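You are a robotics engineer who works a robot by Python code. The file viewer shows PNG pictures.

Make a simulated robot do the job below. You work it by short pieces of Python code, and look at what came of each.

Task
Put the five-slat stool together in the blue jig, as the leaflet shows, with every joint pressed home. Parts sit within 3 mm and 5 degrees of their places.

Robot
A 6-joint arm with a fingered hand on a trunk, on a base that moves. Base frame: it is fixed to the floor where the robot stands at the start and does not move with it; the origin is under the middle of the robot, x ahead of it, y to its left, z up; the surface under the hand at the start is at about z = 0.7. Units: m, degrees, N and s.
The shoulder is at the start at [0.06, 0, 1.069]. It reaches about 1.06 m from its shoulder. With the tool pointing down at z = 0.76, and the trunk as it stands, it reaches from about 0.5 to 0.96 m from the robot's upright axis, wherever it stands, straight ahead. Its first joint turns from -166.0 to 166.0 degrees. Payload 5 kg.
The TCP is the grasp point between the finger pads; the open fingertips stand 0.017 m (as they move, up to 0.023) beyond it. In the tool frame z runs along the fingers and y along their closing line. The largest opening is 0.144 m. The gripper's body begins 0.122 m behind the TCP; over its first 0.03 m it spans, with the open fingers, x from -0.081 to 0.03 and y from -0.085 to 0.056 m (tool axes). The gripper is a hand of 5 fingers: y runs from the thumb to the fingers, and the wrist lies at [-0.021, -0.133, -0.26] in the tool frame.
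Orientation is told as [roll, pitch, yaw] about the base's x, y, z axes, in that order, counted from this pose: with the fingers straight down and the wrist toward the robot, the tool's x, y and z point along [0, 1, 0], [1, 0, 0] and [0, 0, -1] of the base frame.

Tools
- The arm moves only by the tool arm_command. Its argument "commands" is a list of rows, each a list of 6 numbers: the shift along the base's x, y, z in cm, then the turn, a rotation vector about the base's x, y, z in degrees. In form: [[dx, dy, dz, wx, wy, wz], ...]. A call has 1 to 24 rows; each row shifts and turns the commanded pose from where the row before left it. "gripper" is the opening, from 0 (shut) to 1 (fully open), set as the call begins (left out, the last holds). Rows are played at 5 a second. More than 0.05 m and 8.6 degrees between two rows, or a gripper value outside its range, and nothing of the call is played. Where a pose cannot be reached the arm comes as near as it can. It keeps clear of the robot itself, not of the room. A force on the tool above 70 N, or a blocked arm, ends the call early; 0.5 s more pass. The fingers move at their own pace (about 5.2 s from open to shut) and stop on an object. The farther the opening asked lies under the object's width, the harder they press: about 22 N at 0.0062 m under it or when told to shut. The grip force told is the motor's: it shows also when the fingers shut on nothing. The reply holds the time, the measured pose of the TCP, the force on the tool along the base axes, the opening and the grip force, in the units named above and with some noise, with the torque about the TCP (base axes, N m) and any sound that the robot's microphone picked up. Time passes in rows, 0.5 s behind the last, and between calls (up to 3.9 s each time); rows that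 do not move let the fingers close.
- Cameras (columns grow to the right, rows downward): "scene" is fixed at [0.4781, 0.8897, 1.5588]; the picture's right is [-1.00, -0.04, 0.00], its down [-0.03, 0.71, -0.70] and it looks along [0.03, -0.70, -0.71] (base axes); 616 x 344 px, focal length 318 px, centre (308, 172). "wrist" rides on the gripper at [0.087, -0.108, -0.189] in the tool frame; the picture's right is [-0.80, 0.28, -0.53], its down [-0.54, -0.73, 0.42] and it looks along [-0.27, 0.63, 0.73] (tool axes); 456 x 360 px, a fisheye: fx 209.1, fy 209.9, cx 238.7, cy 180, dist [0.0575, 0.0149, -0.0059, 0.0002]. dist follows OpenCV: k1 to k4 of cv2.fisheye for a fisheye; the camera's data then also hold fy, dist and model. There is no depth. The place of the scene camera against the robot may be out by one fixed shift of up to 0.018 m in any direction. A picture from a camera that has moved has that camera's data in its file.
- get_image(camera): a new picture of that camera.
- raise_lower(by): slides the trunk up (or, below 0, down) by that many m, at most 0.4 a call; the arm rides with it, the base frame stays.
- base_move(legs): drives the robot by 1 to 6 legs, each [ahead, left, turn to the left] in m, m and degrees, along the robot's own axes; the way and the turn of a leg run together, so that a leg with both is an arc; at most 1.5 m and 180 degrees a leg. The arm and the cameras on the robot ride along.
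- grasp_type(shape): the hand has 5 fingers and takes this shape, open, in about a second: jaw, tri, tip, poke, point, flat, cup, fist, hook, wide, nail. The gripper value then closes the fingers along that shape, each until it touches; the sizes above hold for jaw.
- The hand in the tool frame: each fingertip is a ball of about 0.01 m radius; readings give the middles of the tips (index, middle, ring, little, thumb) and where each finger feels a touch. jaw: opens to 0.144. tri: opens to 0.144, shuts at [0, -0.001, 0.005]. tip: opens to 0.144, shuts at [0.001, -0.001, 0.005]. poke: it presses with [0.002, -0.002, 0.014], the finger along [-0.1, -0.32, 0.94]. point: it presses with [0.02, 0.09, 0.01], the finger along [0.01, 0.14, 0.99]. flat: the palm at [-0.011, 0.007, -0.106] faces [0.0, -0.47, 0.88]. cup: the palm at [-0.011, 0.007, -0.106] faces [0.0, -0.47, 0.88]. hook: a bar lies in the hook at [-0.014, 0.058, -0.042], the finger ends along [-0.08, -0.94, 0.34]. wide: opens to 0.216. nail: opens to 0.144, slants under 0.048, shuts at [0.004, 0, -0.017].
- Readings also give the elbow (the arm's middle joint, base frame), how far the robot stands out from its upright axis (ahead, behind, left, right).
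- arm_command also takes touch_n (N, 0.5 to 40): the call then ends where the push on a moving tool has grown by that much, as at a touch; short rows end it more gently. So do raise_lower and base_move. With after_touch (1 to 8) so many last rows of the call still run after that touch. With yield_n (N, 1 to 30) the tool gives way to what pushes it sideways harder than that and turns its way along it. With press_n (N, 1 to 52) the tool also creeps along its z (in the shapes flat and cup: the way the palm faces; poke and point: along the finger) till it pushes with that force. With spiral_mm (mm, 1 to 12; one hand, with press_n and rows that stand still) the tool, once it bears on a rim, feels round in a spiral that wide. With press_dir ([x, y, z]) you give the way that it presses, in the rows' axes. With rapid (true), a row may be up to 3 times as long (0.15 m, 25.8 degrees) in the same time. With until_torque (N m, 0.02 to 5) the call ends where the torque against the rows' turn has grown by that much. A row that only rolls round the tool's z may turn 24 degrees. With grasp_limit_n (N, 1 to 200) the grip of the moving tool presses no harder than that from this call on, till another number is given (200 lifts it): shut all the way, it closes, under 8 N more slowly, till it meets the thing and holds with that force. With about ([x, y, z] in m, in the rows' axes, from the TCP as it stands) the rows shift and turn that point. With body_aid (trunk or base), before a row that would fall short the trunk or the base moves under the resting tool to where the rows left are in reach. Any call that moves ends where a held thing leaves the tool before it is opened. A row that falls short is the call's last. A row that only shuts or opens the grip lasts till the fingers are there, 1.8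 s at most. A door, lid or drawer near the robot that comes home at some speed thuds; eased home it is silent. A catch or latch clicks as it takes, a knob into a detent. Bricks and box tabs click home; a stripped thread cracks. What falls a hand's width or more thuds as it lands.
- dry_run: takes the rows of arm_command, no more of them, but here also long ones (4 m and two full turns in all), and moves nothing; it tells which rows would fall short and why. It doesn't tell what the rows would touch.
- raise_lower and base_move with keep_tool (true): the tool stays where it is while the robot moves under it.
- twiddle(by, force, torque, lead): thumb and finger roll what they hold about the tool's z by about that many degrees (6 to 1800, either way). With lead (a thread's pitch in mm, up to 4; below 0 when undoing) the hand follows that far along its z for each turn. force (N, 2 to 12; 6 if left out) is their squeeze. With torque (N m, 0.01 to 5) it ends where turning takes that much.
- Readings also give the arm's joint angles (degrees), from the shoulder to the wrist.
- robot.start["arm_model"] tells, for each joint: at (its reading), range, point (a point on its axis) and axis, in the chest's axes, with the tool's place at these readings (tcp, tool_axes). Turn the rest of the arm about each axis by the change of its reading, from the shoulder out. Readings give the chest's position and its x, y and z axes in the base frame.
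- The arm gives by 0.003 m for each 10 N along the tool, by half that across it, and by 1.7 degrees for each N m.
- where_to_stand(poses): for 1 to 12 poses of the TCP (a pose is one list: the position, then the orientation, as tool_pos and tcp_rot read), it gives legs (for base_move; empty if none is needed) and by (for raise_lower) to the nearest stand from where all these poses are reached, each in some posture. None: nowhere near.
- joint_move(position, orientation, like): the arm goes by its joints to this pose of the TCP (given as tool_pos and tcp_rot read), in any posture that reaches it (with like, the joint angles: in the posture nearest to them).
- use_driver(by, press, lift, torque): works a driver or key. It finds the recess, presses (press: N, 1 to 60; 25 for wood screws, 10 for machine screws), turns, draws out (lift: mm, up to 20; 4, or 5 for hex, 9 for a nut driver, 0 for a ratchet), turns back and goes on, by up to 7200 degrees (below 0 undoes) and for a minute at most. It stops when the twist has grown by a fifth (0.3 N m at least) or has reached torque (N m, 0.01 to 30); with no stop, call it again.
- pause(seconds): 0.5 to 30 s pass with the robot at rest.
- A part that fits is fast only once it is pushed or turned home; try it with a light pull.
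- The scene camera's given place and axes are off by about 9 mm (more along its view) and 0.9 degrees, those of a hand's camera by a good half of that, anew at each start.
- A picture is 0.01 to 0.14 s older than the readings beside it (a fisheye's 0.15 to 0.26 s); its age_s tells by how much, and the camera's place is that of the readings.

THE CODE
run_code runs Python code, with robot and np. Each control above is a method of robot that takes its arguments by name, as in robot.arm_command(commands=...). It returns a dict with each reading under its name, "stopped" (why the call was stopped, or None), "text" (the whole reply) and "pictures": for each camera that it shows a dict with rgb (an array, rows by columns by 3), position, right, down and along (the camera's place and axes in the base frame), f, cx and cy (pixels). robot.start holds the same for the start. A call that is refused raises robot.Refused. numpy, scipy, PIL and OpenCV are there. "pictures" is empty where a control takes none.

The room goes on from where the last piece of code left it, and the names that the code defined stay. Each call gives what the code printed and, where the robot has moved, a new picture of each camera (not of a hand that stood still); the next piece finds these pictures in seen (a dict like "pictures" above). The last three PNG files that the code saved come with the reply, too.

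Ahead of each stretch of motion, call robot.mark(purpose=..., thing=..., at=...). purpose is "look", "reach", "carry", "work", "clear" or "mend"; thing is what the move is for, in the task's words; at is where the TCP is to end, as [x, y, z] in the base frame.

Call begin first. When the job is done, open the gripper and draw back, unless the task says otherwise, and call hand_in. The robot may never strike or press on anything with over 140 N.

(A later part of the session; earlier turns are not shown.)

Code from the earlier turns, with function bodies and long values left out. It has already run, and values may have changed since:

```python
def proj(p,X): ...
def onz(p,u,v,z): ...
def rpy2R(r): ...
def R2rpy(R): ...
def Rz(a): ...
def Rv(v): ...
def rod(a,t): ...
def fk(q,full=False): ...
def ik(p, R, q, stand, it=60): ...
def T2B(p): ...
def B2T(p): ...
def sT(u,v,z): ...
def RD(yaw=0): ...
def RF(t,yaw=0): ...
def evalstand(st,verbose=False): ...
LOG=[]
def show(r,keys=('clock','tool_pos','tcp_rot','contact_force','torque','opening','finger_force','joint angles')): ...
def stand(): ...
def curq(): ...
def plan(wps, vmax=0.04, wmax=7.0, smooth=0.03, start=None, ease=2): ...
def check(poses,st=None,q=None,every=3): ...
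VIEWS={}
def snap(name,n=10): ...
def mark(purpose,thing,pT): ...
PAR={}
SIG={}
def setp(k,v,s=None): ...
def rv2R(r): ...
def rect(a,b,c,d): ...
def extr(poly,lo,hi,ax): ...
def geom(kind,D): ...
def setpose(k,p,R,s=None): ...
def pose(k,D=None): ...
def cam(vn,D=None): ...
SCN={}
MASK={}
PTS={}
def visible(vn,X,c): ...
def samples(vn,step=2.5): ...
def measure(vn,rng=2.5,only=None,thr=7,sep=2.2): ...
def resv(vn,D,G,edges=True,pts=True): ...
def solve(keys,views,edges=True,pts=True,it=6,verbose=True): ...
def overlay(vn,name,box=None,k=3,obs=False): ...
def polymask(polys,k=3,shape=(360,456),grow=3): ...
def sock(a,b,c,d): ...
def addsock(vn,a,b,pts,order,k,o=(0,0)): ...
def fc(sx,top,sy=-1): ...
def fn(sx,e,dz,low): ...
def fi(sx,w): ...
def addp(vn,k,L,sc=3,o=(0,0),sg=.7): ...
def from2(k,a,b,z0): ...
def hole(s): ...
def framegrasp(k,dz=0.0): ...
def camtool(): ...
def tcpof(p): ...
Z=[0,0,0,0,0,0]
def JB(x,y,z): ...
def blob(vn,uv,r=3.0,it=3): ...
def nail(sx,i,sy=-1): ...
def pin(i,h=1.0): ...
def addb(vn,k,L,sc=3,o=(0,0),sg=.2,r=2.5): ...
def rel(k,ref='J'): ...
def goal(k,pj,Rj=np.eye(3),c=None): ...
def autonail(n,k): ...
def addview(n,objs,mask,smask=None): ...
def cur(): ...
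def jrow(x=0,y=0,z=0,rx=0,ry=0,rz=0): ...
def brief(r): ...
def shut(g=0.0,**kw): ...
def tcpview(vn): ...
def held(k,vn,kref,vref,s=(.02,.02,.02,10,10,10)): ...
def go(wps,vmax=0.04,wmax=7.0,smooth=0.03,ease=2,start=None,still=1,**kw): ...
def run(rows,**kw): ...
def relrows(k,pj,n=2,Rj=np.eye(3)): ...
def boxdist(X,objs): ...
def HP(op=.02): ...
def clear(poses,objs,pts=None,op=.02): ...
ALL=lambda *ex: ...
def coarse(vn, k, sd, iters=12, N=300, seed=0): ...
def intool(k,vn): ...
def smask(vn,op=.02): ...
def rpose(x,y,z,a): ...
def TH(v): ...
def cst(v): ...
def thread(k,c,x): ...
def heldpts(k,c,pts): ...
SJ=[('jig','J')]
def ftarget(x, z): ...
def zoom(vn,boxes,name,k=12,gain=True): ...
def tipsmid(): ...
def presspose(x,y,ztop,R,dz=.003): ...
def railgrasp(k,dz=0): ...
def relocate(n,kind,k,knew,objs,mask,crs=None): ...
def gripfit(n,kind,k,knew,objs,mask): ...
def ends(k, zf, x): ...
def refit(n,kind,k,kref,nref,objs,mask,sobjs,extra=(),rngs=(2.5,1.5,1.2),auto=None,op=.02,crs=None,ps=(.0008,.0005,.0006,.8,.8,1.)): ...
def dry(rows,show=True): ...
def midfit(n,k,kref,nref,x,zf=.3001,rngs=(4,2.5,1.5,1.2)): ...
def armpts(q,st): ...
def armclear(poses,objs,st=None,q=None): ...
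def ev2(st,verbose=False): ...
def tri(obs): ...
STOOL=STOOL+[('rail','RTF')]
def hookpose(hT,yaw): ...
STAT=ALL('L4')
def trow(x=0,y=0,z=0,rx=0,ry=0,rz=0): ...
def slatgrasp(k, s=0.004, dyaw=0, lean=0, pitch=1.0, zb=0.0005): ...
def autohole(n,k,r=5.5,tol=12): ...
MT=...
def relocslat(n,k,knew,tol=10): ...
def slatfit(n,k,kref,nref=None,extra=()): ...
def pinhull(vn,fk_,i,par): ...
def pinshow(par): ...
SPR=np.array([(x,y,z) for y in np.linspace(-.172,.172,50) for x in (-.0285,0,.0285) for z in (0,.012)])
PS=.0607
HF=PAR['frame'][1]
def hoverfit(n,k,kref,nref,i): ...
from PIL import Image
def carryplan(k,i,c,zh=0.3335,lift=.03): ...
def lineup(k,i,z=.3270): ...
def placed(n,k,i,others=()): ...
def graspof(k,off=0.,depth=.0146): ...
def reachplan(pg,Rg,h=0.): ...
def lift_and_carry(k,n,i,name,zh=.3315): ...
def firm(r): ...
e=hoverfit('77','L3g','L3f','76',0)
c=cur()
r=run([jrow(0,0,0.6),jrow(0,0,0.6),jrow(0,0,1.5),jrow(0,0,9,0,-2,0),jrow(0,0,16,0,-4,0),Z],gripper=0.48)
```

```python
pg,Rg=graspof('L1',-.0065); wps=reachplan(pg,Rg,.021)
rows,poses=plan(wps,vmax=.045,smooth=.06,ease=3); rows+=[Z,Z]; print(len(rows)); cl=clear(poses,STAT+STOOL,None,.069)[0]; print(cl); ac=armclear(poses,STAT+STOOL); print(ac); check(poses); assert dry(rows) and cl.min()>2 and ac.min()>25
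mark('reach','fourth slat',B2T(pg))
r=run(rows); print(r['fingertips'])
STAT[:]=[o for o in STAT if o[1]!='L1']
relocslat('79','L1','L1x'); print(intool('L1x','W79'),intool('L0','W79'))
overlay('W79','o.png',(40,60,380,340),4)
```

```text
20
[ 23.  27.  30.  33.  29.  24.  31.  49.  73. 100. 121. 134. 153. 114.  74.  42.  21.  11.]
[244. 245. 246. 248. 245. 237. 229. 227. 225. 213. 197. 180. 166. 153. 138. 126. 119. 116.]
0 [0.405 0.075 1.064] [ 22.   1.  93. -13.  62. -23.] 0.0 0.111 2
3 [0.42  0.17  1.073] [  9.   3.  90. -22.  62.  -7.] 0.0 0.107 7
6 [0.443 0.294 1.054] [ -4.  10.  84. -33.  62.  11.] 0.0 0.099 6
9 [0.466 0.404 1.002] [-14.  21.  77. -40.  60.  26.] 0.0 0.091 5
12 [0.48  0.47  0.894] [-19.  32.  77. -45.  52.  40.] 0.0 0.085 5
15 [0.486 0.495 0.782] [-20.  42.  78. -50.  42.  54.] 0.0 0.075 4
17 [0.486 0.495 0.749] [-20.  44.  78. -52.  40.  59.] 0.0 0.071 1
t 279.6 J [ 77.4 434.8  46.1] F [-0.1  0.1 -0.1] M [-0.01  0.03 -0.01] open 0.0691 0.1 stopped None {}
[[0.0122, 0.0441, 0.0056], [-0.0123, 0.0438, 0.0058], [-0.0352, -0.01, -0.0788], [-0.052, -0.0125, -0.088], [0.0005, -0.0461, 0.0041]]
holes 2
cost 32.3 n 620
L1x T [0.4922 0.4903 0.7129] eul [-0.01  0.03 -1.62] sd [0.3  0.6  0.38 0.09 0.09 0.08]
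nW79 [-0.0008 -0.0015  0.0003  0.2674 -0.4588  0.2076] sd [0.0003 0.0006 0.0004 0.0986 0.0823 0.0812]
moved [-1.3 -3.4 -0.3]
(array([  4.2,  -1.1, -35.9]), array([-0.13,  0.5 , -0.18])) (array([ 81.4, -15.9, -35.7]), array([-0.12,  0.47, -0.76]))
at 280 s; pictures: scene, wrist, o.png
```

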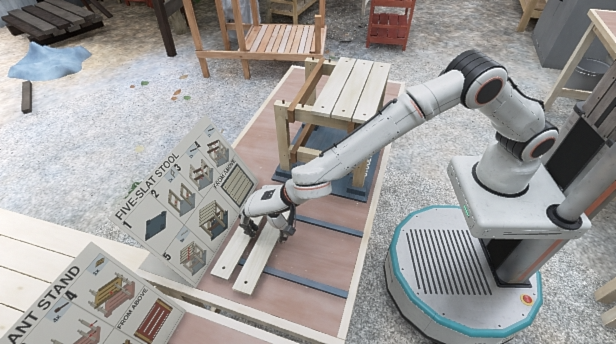

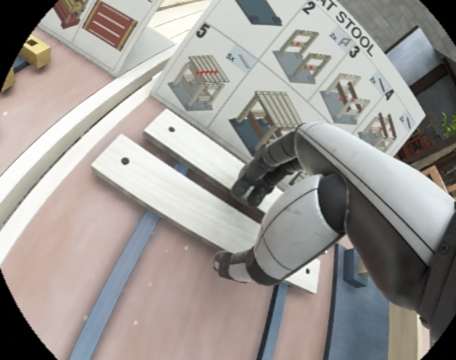

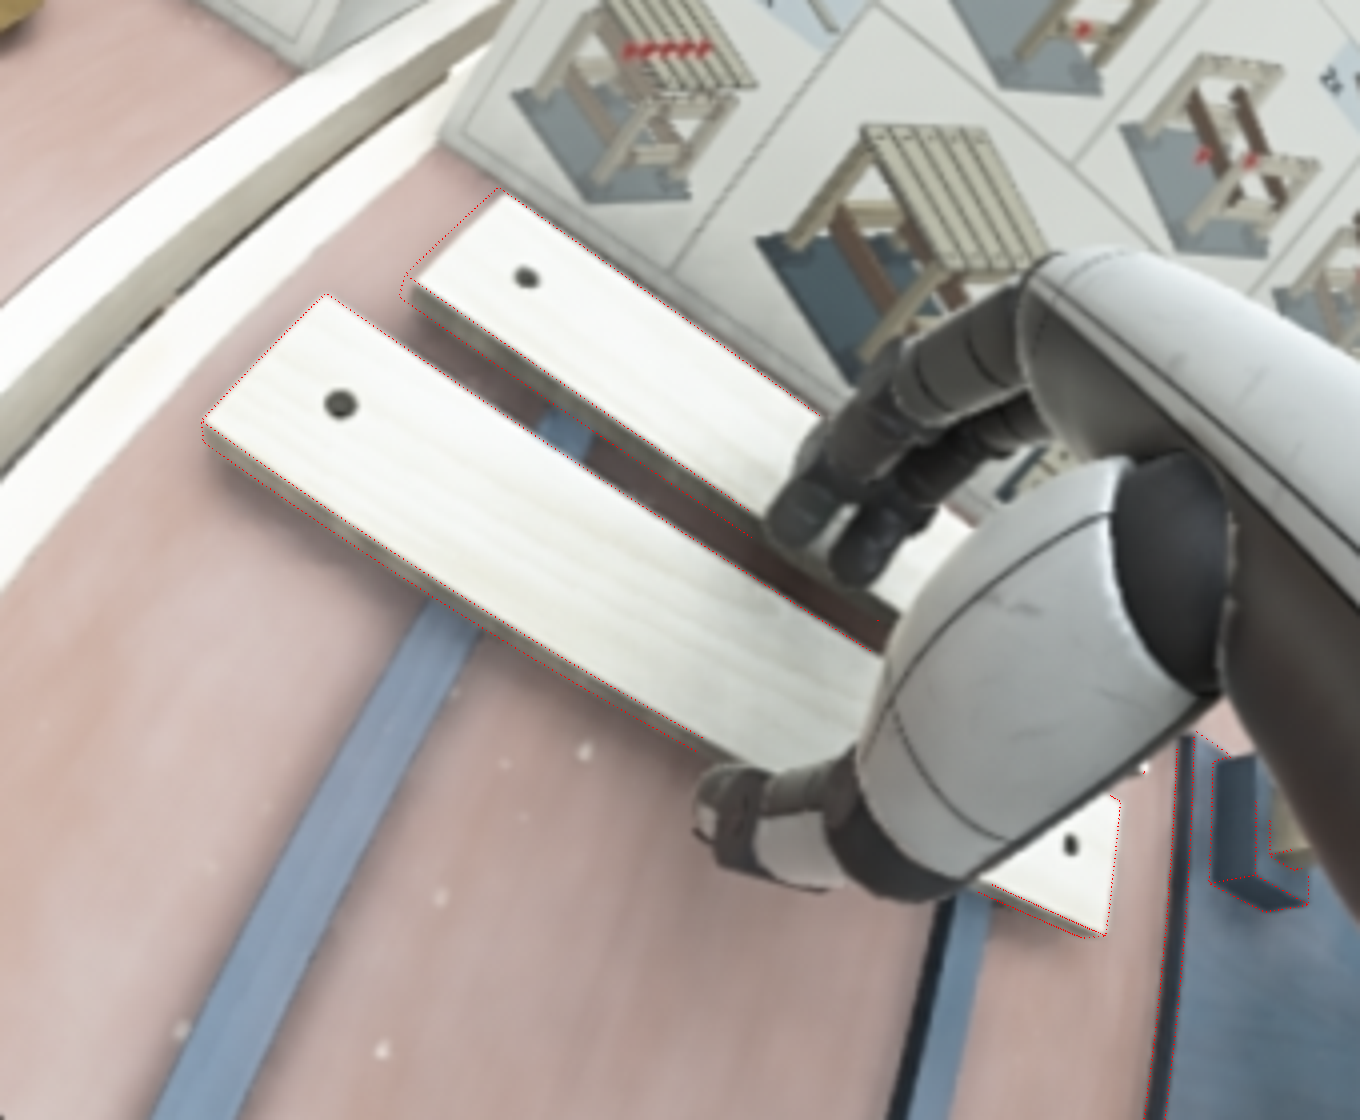

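```python
p,R=pose('L0'); setpose('L0x',p,R,[.003,.003,.0007,.1,.1,1]); STAT[:]=[('jig','J'),('slat','L0x')]; SCN['W79']=STAT+STOOL+[('slat','L1x')]
PAR['nW79'][:]=0; print(autohole('79','L0x',tol=14))
solve(['L1x','nW79'],['W79'],edges=False,verbose=False)
for rg in (4,3,2,1.2): measure('W79',rg); solve(['L1x','L0x','nW79'],['W79'],verbose=rg<2)
print(intool('L1x','W79'),intool('L0x','W79'))
overlay('W79','o.png',(40,60,380,340),4)
```

```text
3
cost 34.9 n 636
L1x T [0.4924 0.4905 0.7129] eul [-0.01  0.03 -1.66] sd [0.86 0.67 0.43 0.09 0.09 0.18]
L0x T [0.5693 0.4702 0.7134] eul [ 0.01  0.   -2.18] sd [0.93 0.77 0.58 0.1  0.1  0.25]
nW79 [-0.0006 -0.0014  0.0004  0.2551 -0.4414  0.1659] sd [0.0008 0.0007 0.0005 0.1322 0.1018 0.1604]
(array([  4.3,  -1.1, -35.9]), array([-0.12,  0.48, -0.17])) (array([ 81.6, -19.3, -35.9]), array([-0.1 ,  0.46, -0.69]))
at 280 s; pictures: o.png
```

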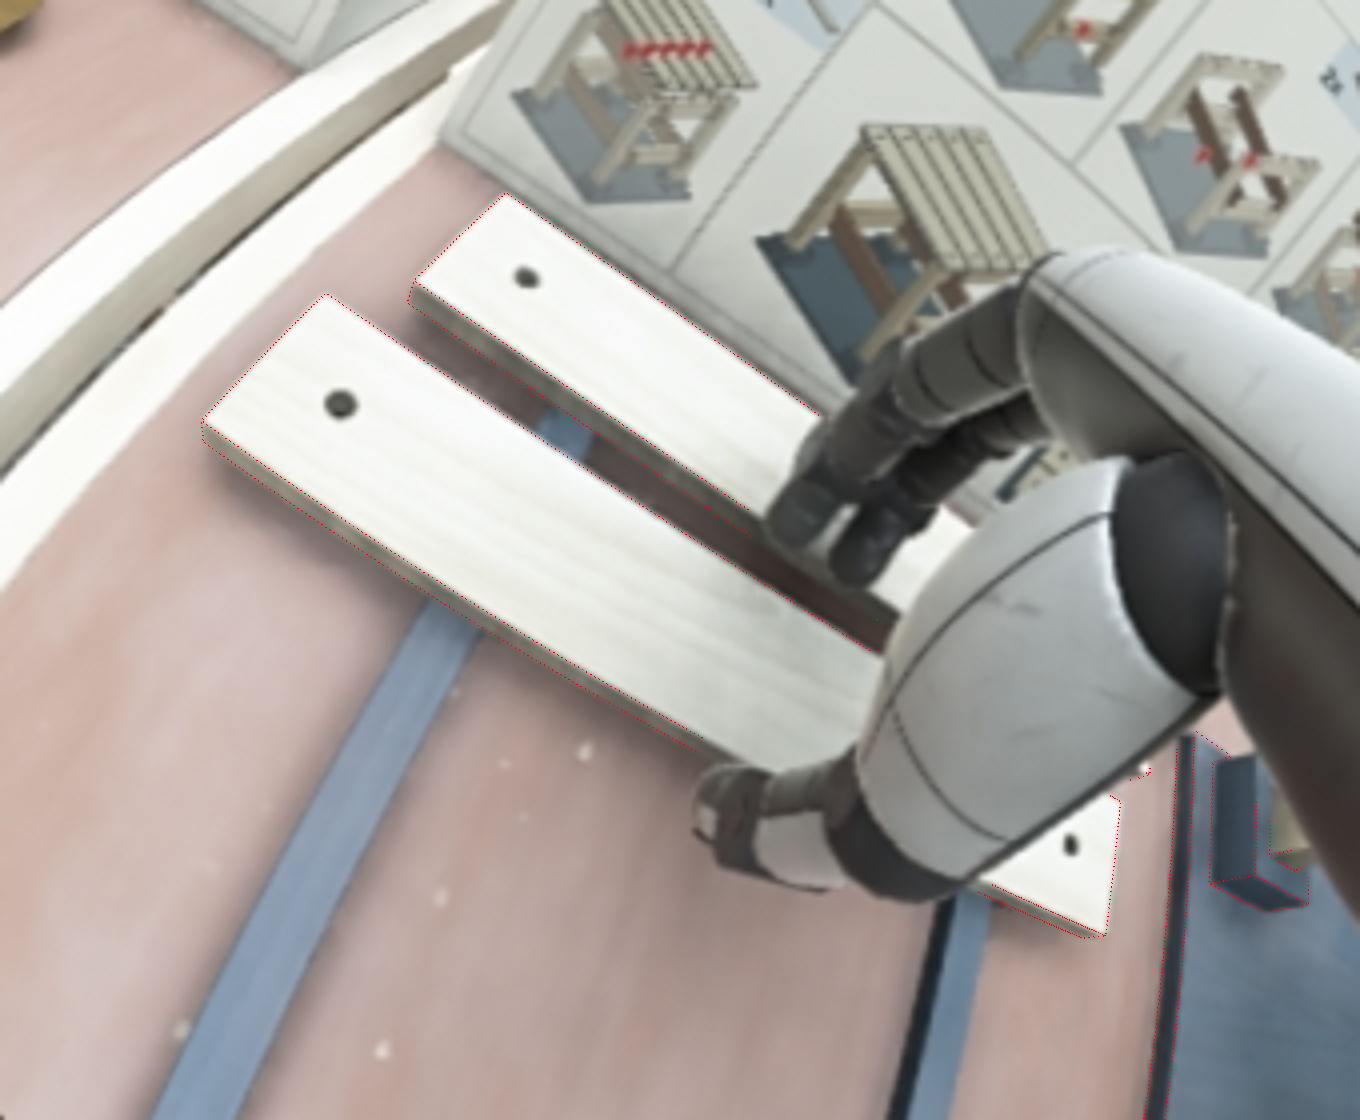

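```python
r=run([trow(-2.4,0,-5),trow(-0.8,0,-5),trow(0,0,-4.5),trow(0,0,-4),trow(0,0,-2.6),Z],touch_n=7); print(r['fingertips'])
relocslat('80','L1x','L1a'); print(intool('L1a','W80'))
```

```text
t 281.6 J [ 73.1 435.7  27.2] F [-0.5  1.6  1.6] M [-0.03 -0.05  0.02] open 0.069 0.0 stopped stopped in row 6: the force on the tool changed by as much as was asked; the commanded pose now lies on the row's line, as far along as the tool got {'touch': [None, [-0.0121, 0.0594, 0.0074], None, None, None], 'stopped in row 6': "the force on the tool changed by as much as was asked; the commanded pose now lies on the row's line, as far along as the tool got"}
[[0.0122, 0.0441, 0.0056], [-0.0116, 0.0459, 0.0069], [-0.0352, -0.01, -0.0788], [-0.052, -0.0125, -0.088], [0.0005, -0.0461, 0.0041]]
holes 2
cost 41.4 n 614
L1a T [0.4893 0.4901 0.7122] eul [-0.06  0.06 -1.22] sd [0.34 0.29 0.28 0.09 0.09 0.1 ]
nW80 [-0.0035 -0.0024 -0.0012 -0.1068 -0.4655  0.4792] sd [0.0004 0.0003 0.0003 0.0962 0.077  0.0952]
moved [-3.1  0.5 -0.7]
(array([  7.1,  -1.3, -17.7]), array([ 0.17,  1.29, -0.08]))
at 282 s; pictures: scene, wrist
```

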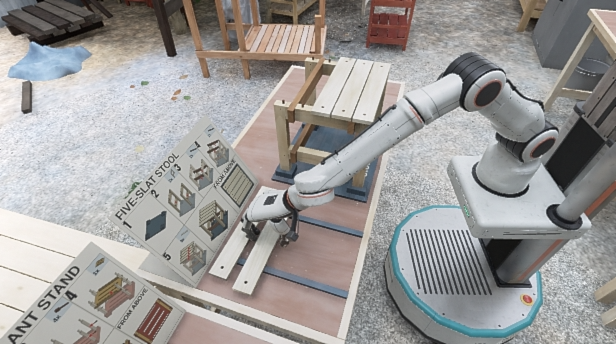

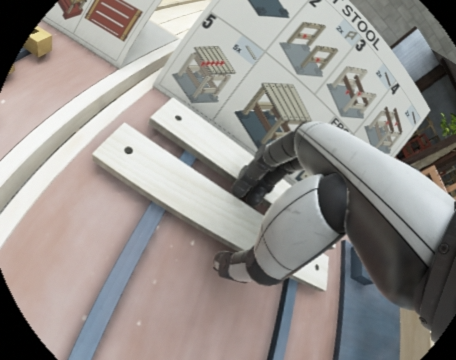

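```python
r=run([trow(-3,0,0.5),trow(-4,0,0),trow(-3.5,0,0),trow(1.2,0,-1.0),trow(0.8,0,-1.9),Z],touch_n=7); print(r['fingertips'])
relocslat('81','L1a','L1y',tol=14); print(intool('L1y','W81'))
```

```text
t 283.0 J [ 65.5 435.6  26.3] F [ 0.1 -0.6 -0.9] M [ 0.01  0.   -0.02] open 0.069 0.0 stopped None {}
[[0.013, 0.0448, 0.0063], [-0.0118, 0.045, 0.0065], [-0.0352, -0.01, -0.0788], [-0.052, -0.0125, -0.088], [0.0005, -0.0461, 0.0041]]
holes 2
cost 34.8 n 594
L1y T [0.4827 0.4902 0.7119] eul [-0.13  0.11 -0.35] sd [0.36 0.3  0.28 0.09 0.09 0.1 ]
nW81 [-0.003  -0.0015 -0.0007 -0.0526 -0.3932  0.4622] sd [0.0004 0.0003 0.0003 0.0959 0.0775 0.0992]
moved [-6.3  1.9 -0.3]
(array([  9.1,  -1.8, -16. ]), array([0.19, 1.16, 0.86]))
at 283 s; pictures: scene, wrist
```

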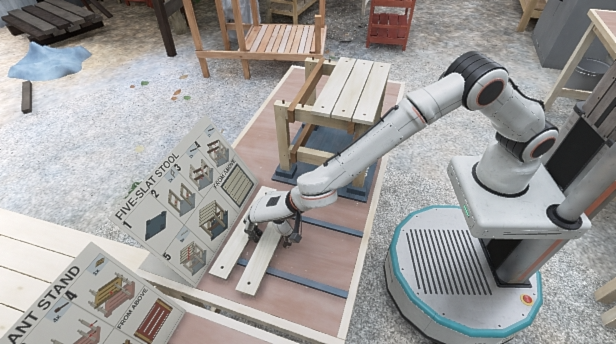

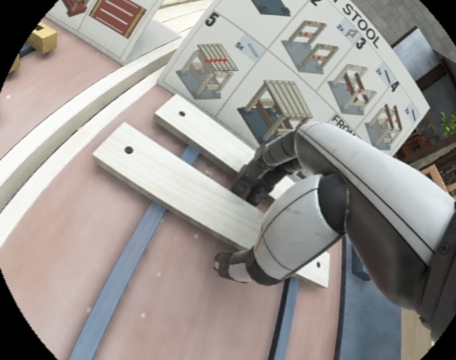

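```python
r=run([trow(0,-0.5,-0.8,0,-0.3,0.4),trow(0,-0.4,-0.8,0,-0.3,0.4),Z,Z,Z,Z],gripper=0.0); print(r['fingertips'])
if r['finger_force']<18: r=run([Z,Z]); print(r['fingertips'])
p,R=pose('L1y'); setpose('L1a',p,R,[.02,.02,.005,3,5,5]); slatfit('82','L1b','L1a'); print(firm(r))
```

```text
t 284.7 J [ 65.6 434.4  23.4] F [ 0.  -0.1  0.1] M [-0.03 -0.02 -0.02] open 0.0502 21.6 stopped None {'touch': [[0.0122, 0.0285, 0.006], [-0.0122, 0.0289, 0.006], None, None, [0.0005, -0.0268, 0.0038]]}
[[0.0117, 0.0358, 0.0067], [-0.0118, 0.037, 0.005], [-0.0348, -0.0093, -0.0854], [-0.0506, -0.0109, -0.0954], [0.0005, -0.0346, 0.0045]]
holes 2
cost 53.0 n 617
L1b T [0.4776 0.4907 0.7117] eul [-0.4   0.83  0.08] sd [0.48 0.36 0.39 0.26 0.28 0.13]
nW82 [-0.003  -0.0013 -0.0004 -0.2138 -0.1154  0.1827] sd [0.0004 0.0003 0.0002 0.0794 0.0714 0.0836]
in tool (array([  3.3,  -1. , -12.9]), array([-0.05,  2.38,  0.79]))
True
at 285 s; pictures: scene, wrist
```

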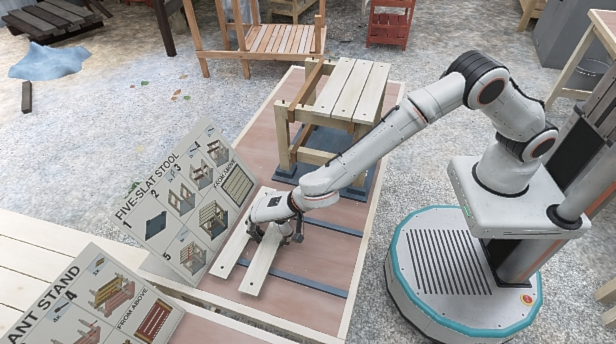

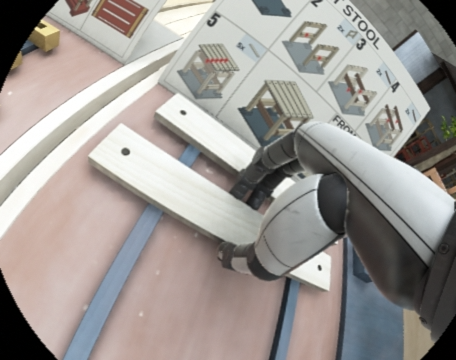

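```python
for k in ('RTF','RTN'): print(k,np.round(rel(k)[0]*1000,1),np.round(rel(k)[1],2))
print(np.round(geom('rail',PAR)[1]*1000,1)); print(np.round(geom('frame',PAR)[1]*1000,1)); print(np.round(geom('slat',PAR)[1]*1000,1))
zoom('W82',[(200,140,300,290)],'z.png',8)
zoom('W78',[(135,105,190,155)],'z2.png',20)
zoom('S77',[(300,30,400,130)],'z3.png',10)
```

```text
RTF [ 92.   -0.  266.3] [0. 0. 0.]
RTN [-91.1  -0.3 266.4] [0. 0. 0.]
[[  -9.2    9.2 -171.6  171.6   22.9   44.8]
 [  -9.2    9.2 -171.6 -158.7    0.    44.8]
 [  -9.2    9.2 -131.5  131.5    0.    44.8]
 [  -9.2    9.2  158.7  171.6    0.    44.8]]
[[-149.8 -114.2  -12.8   12.8    0.   300.1]
 [ 114.2  149.8  -12.8   12.8    0.   300.1]
 [-149.8  149.8  -12.8   12.8  254.5  277. ]
 [ -81.6   81.6  -12.8   12.8  254.5  300.1]
 [-149.8 -101.6  -12.8   12.8  254.5  300.1]
 [ 101.6  149.8  -12.8   12.8  254.5  300.1]
 [-149.8  149.8  -12.8   12.8   85.3  107.5]
 [ -81.7   81.7  -12.8   12.8   85.3  130.4]
 [-149.8 -101.7  -12.8   12.8   85.3  130.4]
 [ 101.7  149.8  -12.8   12.8   85.3  130.4]]
[[ -28.3   28.3 -172.2  172.2    0.    11.7]]
at 285 s; pictures: z.png, z2.png, z3.png
```

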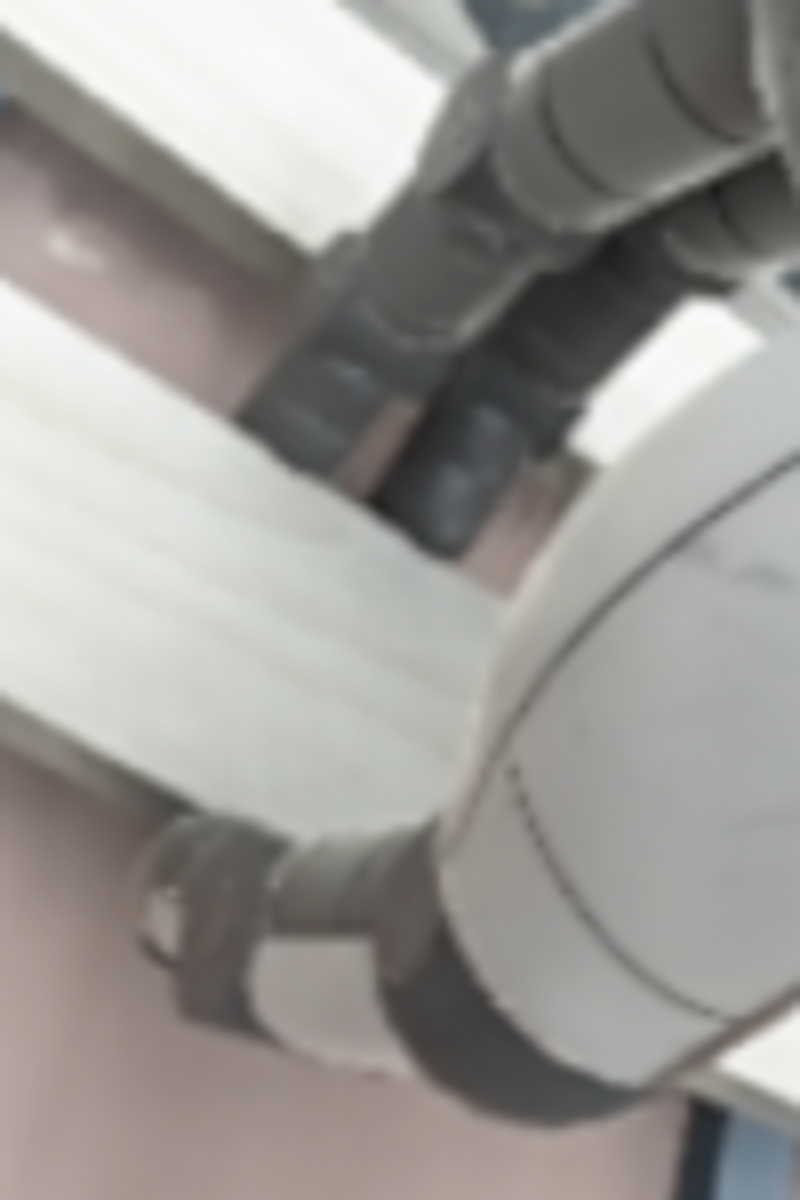

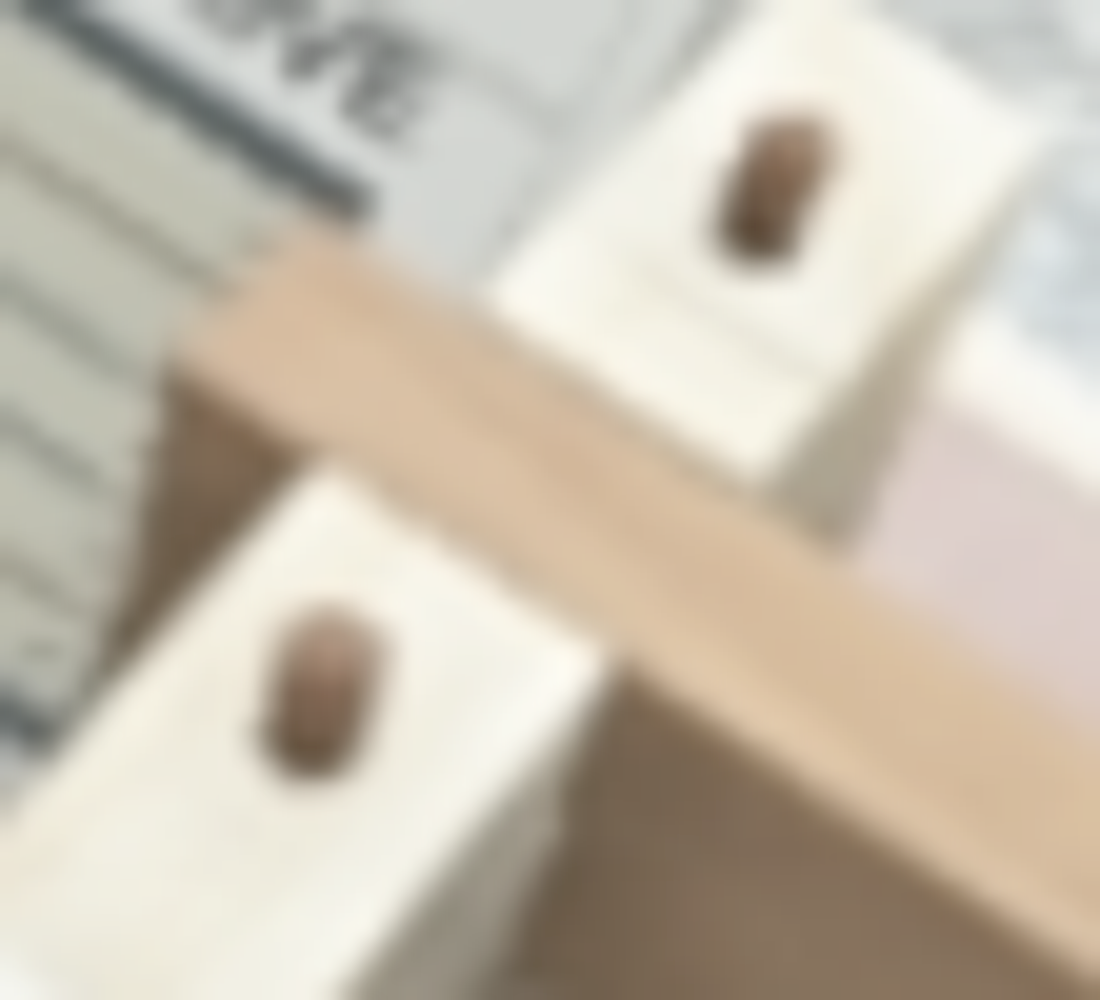

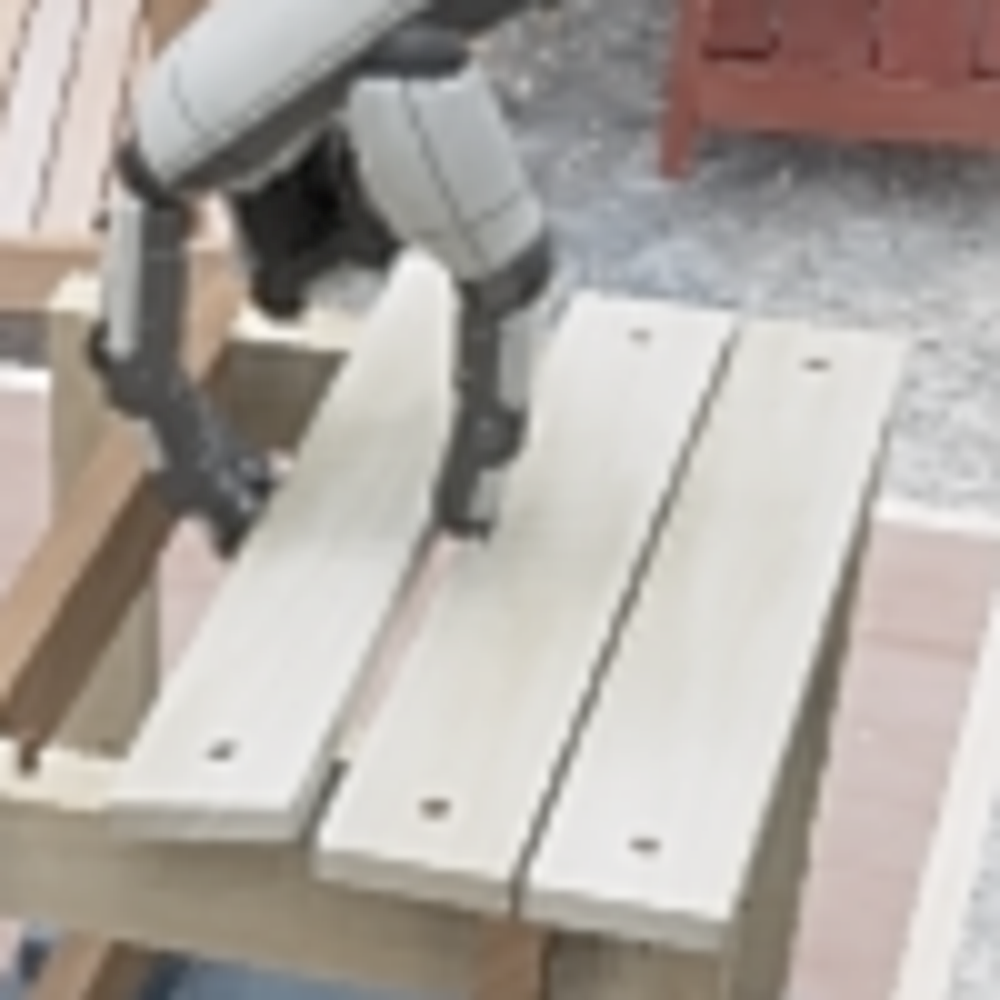

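```python
TILT=12.0
p,R=pose('L1b'); setpose('L1a',p,R,[.02,.02,.005,3,5,5])
e=lift_and_carry('L1',83,1,'fourth slat',zh=.3325)
overlay('W86','o.png',(40,80,340,360),4)
```

```text
holes 2
cost 53.0 n 614
L1b T [0.4776 0.4907 0.7117] eul [-0.39  0.84  0.07] sd [0.48 0.36 0.39 0.26 0.28 0.13]
nW83 [-0.003  -0.0013 -0.0004 -0.2047 -0.119   0.1813] sd [0.0004 0.0003 0.0002 0.0795 0.0717 0.0836]
in tool (array([  3.3,  -1. , -12.9]), array([-0.06,  2.4 ,  0.79]))
t 285.5 J [ 64.4 435.9  38.3] F [ 0.6  0.6 -1.6] M [-0.01  0.03 -0.02] open 0.0499 21.7 stopped None {'touch': [[0.0127, 0.0285, 0.0061], [-0.012, 0.0297, 0.005], None, None, [-0.0002, -0.0269, 0.0041]]}
[[0.0117, 0.0358, 0.0067], [-0.0118, 0.037, 0.005], [-0.0351, -0.0075, -0.0926], [-0.0519, -0.0072, -0.1002], [0.0005, -0.0346, 0.0045]]
holes 2
cost 70.3 n 632
L1c T [0.4762 0.4902 0.7229] eul [0.2  1.01 0.11] sd [0.48 0.37 0.4  0.25 0.27 0.13]
nW84 [-0.0017 -0.0018 -0.0037 -0.0253 -0.226   0.1274] sd [0.0004 0.0003 0.0003 0.0829 0.0729 0.086 ]
in tool (array([  2.6,  -1.1, -13.2]), array([0.43, 2.54, 0.89]))
22
[ 27.  41.  67. 105. 145. 174. 178. 184. 186. 180. 158. 125.  94.  64.  45.  38.  36.  39.  34.  28.  18.  12.]
[31. 43. 68. 85. 88. 98. 85. 82. 79. 72. 57. 45. 40. 39. 38. 37. 36. 34. 29. 23. 13.  7.]
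t 291.5 J [ 58.9   0.3 346.1] F [-0.2  0.1 -1.3] M [ 0.01 -0.04 -0.01] open 0.0507 21.8 stopped None {'touch': [[0.0115, 0.0295, 0.0065], [-0.0128, 0.0291, 0.0041], None, None, [0.0016, -0.0273, 0.0038]]}
[[0.0117, 0.0358, 0.0067], [-0.0134, 0.0354, 0.0041], [-0.0367, -0.0061, -0.0933], [-0.0526, -0.0073, -0.1003], [0.0013, -0.0352, 0.0046]]
holes 2
cost 62.5 n 516
L1d T [0.4596 0.0579 1.0355] eul [-1.31 12.13 -2.73] sd [0.3  0.32 0.46 0.3  0.29 0.08]
nW85 [-0.0013 -0.0013  0.0013 -0.1321  0.1486 -0.1656] sd [0.0001 0.0002 0.0002 0.0637 0.0514 0.036 ]
in tool (array([  2.1,  -0.8, -12.6]), array([-0.57,  2.54, -0.46]))
cost 113.9 n 1042
L1e T [0.4597 0.0591 1.0369] eul [-1.57 11.92 -2.53] sd [0.21 0.25 0.33 0.15 0.22 0.07]
nW86 [-0.0008 -0.      0.0023 -0.4772 -0.1533  0.1008] sd [0.0001 0.0002 0.0002 0.0693 0.0563 0.0445]
FA T [0.4052 0.2063 0.7128] eul [-0.04 -0.02 -0.98] sd [0.3  0.51 0.18 0.13 0.05 0.16]
FB T [ 0.3993 -0.0846  0.7128] eul [-0.    0.   -1.21] sd [0.8  0.8  0.2  0.4  0.05 0.25]
rel L1e [ 57.3  -0.4 334.6] [-1.57 11.92 -1.32]
rel FA [ -0.2 145.6  10.6] [-0.04 -0.02  0.24]
rel FB [  -0.  -145.4   10.6] [0. 0. 0.]
in tool (array([  1.9,  -0.9, -12.3]), array([-0.59,  2.73, -0.48]))
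ends [[-0.5, -1.2, 20.0], [-5.9, -0.3, 27.9]]
at 291 s; pictures: scene, wrist, o.png
```

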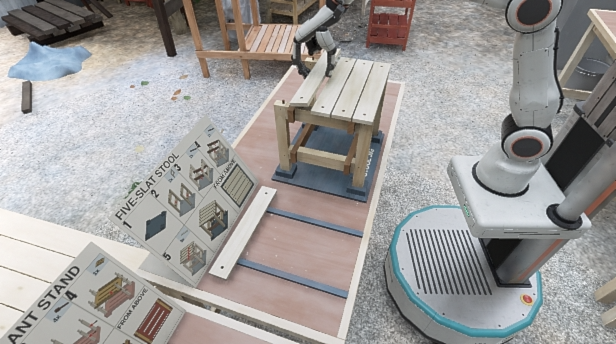

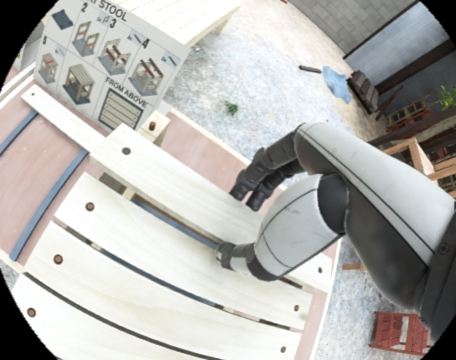

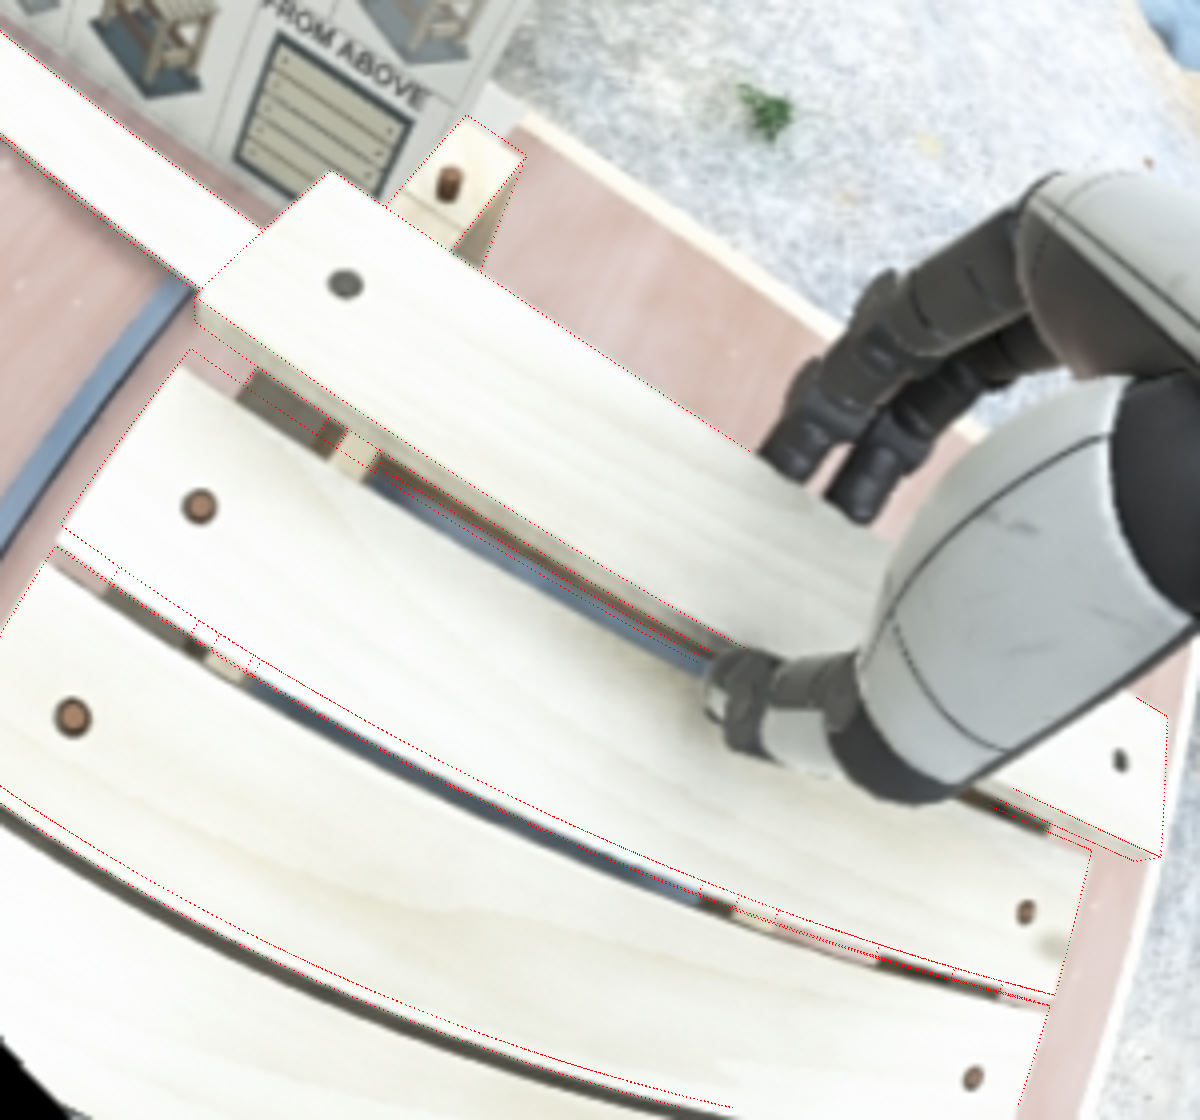

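```python
a=VIEWS['S78']['rgb'].astype(float); b=VIEWS['S86']['rgb'].astype(float)
box=(195,30,405,300)
ims=[np.array(Image.fromarray(x.astype(np.uint8)).crop(box).resize((210*3,270*3),Image.BICUBIC)) for x in (a,b,np.clip(128+3*(b*a.mean()/b.mean()-a),0,255))]
Image.fromarray(np.hstack(ims)).save('d.png')
print([ (l['clock'],l['tool_pos'],l['contact_force'],l.get('sound')) for l in LOG[-3:]])
```

```text
[(284.7, [0.5947, 0.3431, 0.7256], [1.0, -0.2, -0.2], None), (285.5, [0.594, 0.3448, 0.7405], [0.7, 0.4, -1.6], None), (291.5, [0.4599, -0.0696, 1.0483], [0.1, 0.2, -1.0], None)]
at 291 s; pictures: d.png
```

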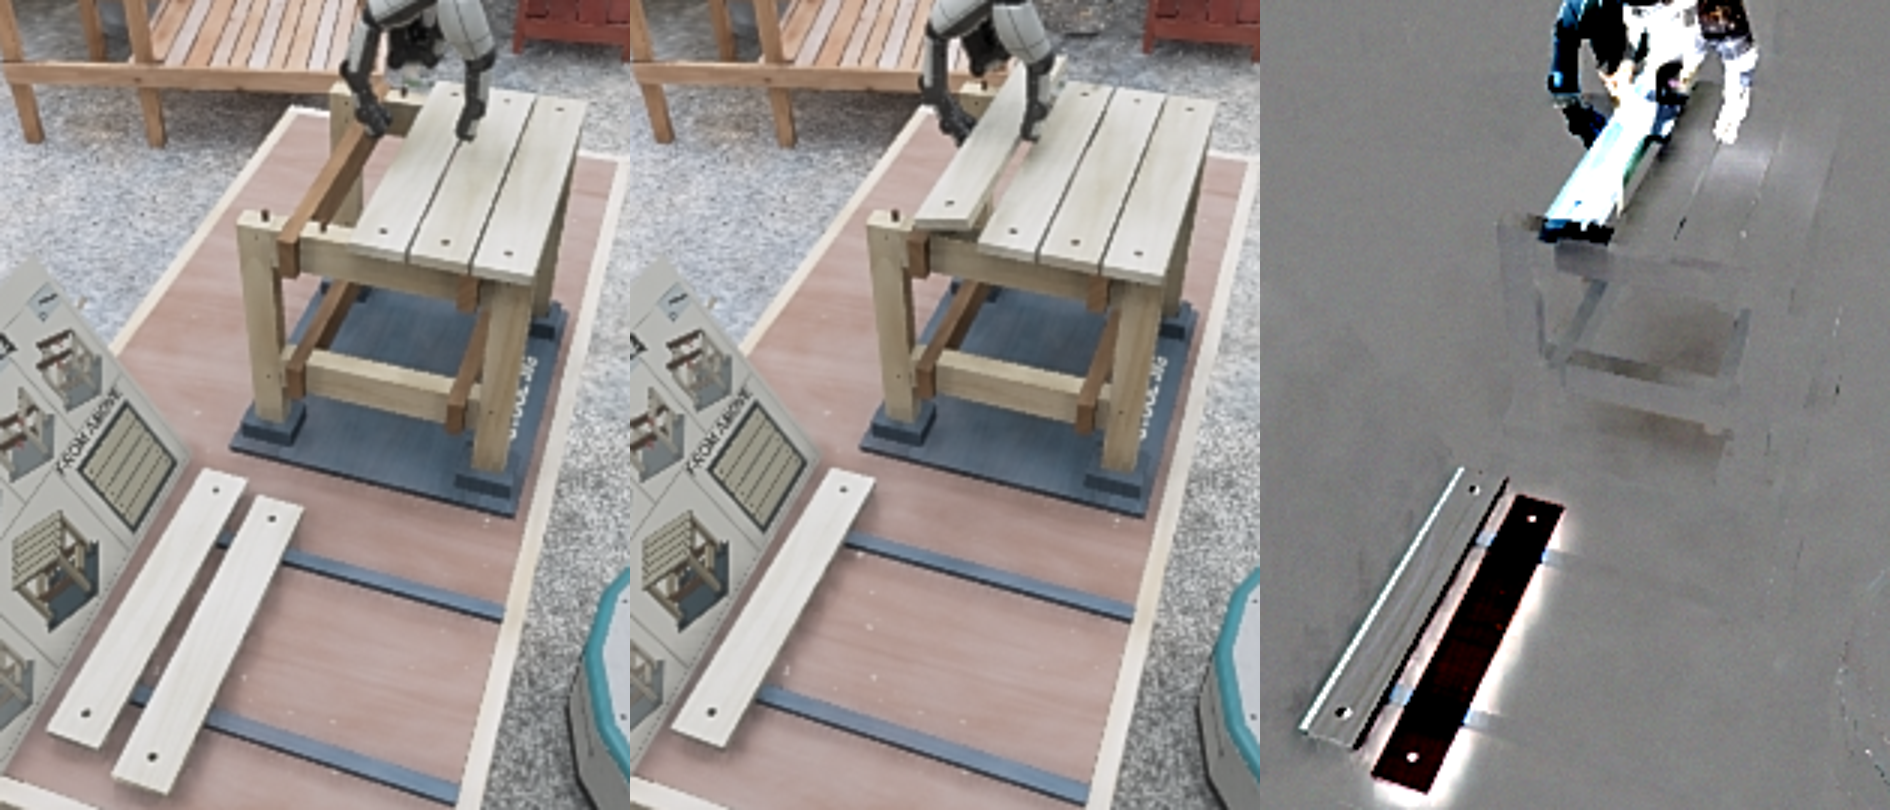

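```python
STAT[:]=[('jig','J')]
def pinholes(n,ks,tol=9):
    vn='W'+n; c=cam(vn); g=VIEWS[vn]['rgb'].astype(float)[...,2]; ys,xs=np.mgrid[:360,:456]
    PTS[vn]=[q for q in PTS.get(vn,[]) if q[0] not in ks]
    for k in ks:
        p,R=pose(k)
        for s_ in (1,-1):
            f=hole(s_); X=p+R@np.array(f(PAR)); uv=np.array(proj(c,X)); sc=210/np.linalg.norm(X-c['position'])/1000
            if not(8<uv[0]<448 and 8<uv[1]<353) or MASK[vn][int(uv[1]),int(uv[0])]: continue
            m=uv
            for rad in (tol+5,9,7.5,7.5):
                d=np.hypot(xs+.5-m[0],ys+.5-m[1]); near=d<rad*sc+1; bg=np.percentile(g[near],85); w=np.clip((bg-g-12)/(bg*.35),0,1)*near
                if w.sum()<4: break
                m=np.array([(w*(xs+.5)).sum(),(w*(ys+.5)).sum()])/w.sum()
            else: PTS[vn].append((k,f,m,.3))
    return len(PTS[vn])
def hoverfit2(n,k,kref,nref,i,fresh=True):
    if fresh: snap(n)
    vn='W'+n; held(k,vn,kref,'W'+nref); addview(n,STAT+STOOL+[('slat',k)],MT); MASK['S'+n]=smask('S'+n,.05); SCN['S'+n]=SJ+STOOL+[('slat',k)]; SIG['n'+vn][:]=[.002]*3+[.4]*3; PTS[vn]=[]
    Ps=[o[1] for o in STOOL if o[0]=='slat']; print('pts',pinholes(n,Ps),autohole(n,k,tol=14)); sg=SIG[k].copy(); SIG[k][:]=[.004,.004,.003,2,.7,3]
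    solve([k,'n'+vn],[vn],edges=False,verbose=False); print('points only',np.array(ends(k,HF,i*PS)).tolist()); SIG[k][:]=sg
    for rg in (2,1.5,1.2):
        for v in (vn,'S'+n): measure(v,rg)
        solve([k,'n'+vn],[vn,'S'+n],verbose=rg<1.3)
    print('rel',np.round(rel(k)[0]*1000,1),np.round(rel(k)[1],2),'in tool',intool(k,vn)); e=np.array(ends(k,HF,i*PS)); print('ends',e.tolist()); return e
pJ,RJ=pose('J')
setpose('FA',pJ+RJ@[.0002,.1456,.0106],RJ@Rv([.13,.05,-.03]),[.0005]*3+[.2]*3); setpose('FB',pJ+RJ@[.0004,-.1453,.0106],RJ@Rv([.0,.01,.04]),[.0005]*3+[.2]*3)
for k in ('P0','P1','P2'): print(k,np.round(rel(k)[0]*1000,1),np.round(rel(k)[1],2))
e=hoverfit2('86','L1e','L1c','84',1,fresh=False)
overlay('W86','o.png',(10,80,340,360),4)
```

```text
P0 [-120.3    0.1  312.3] [-0.22  0.05  0.11]
P1 [-60.4  -0.2 312. ] [-0.14  0.27  0.06]
P2 [  0.4   1.1 312.8] [-0.16  2.02 -0.07]
pts 5 7
points only [[2.8, -0.9, 20.3], [-3.3, -1.2, 26.6]]
cost 239.7 n 1321
L1e T [0.4632 0.0583 1.0351] eul [-1.49 12.36 -2.81] sd [0.17 0.21 0.31 0.16 0.25 0.06]
nW86 [ 0.0024 -0.0019  0.001  -0.2338  0.3324 -0.2057] sd [0.0001 0.0002 0.0002 0.0759 0.0532 0.0258]
rel [ 60.9  -1.2 332.9] [-1.49 12.36 -1.6 ] in tool (array([  2.2,  -0.8, -12.8]), array([-0.58,  2.63, -0.47]))
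ends [[3.0, -0.9, 18.6], [-3.5, -1.2, 25.9]]
at 291 s; pictures: o.png
```

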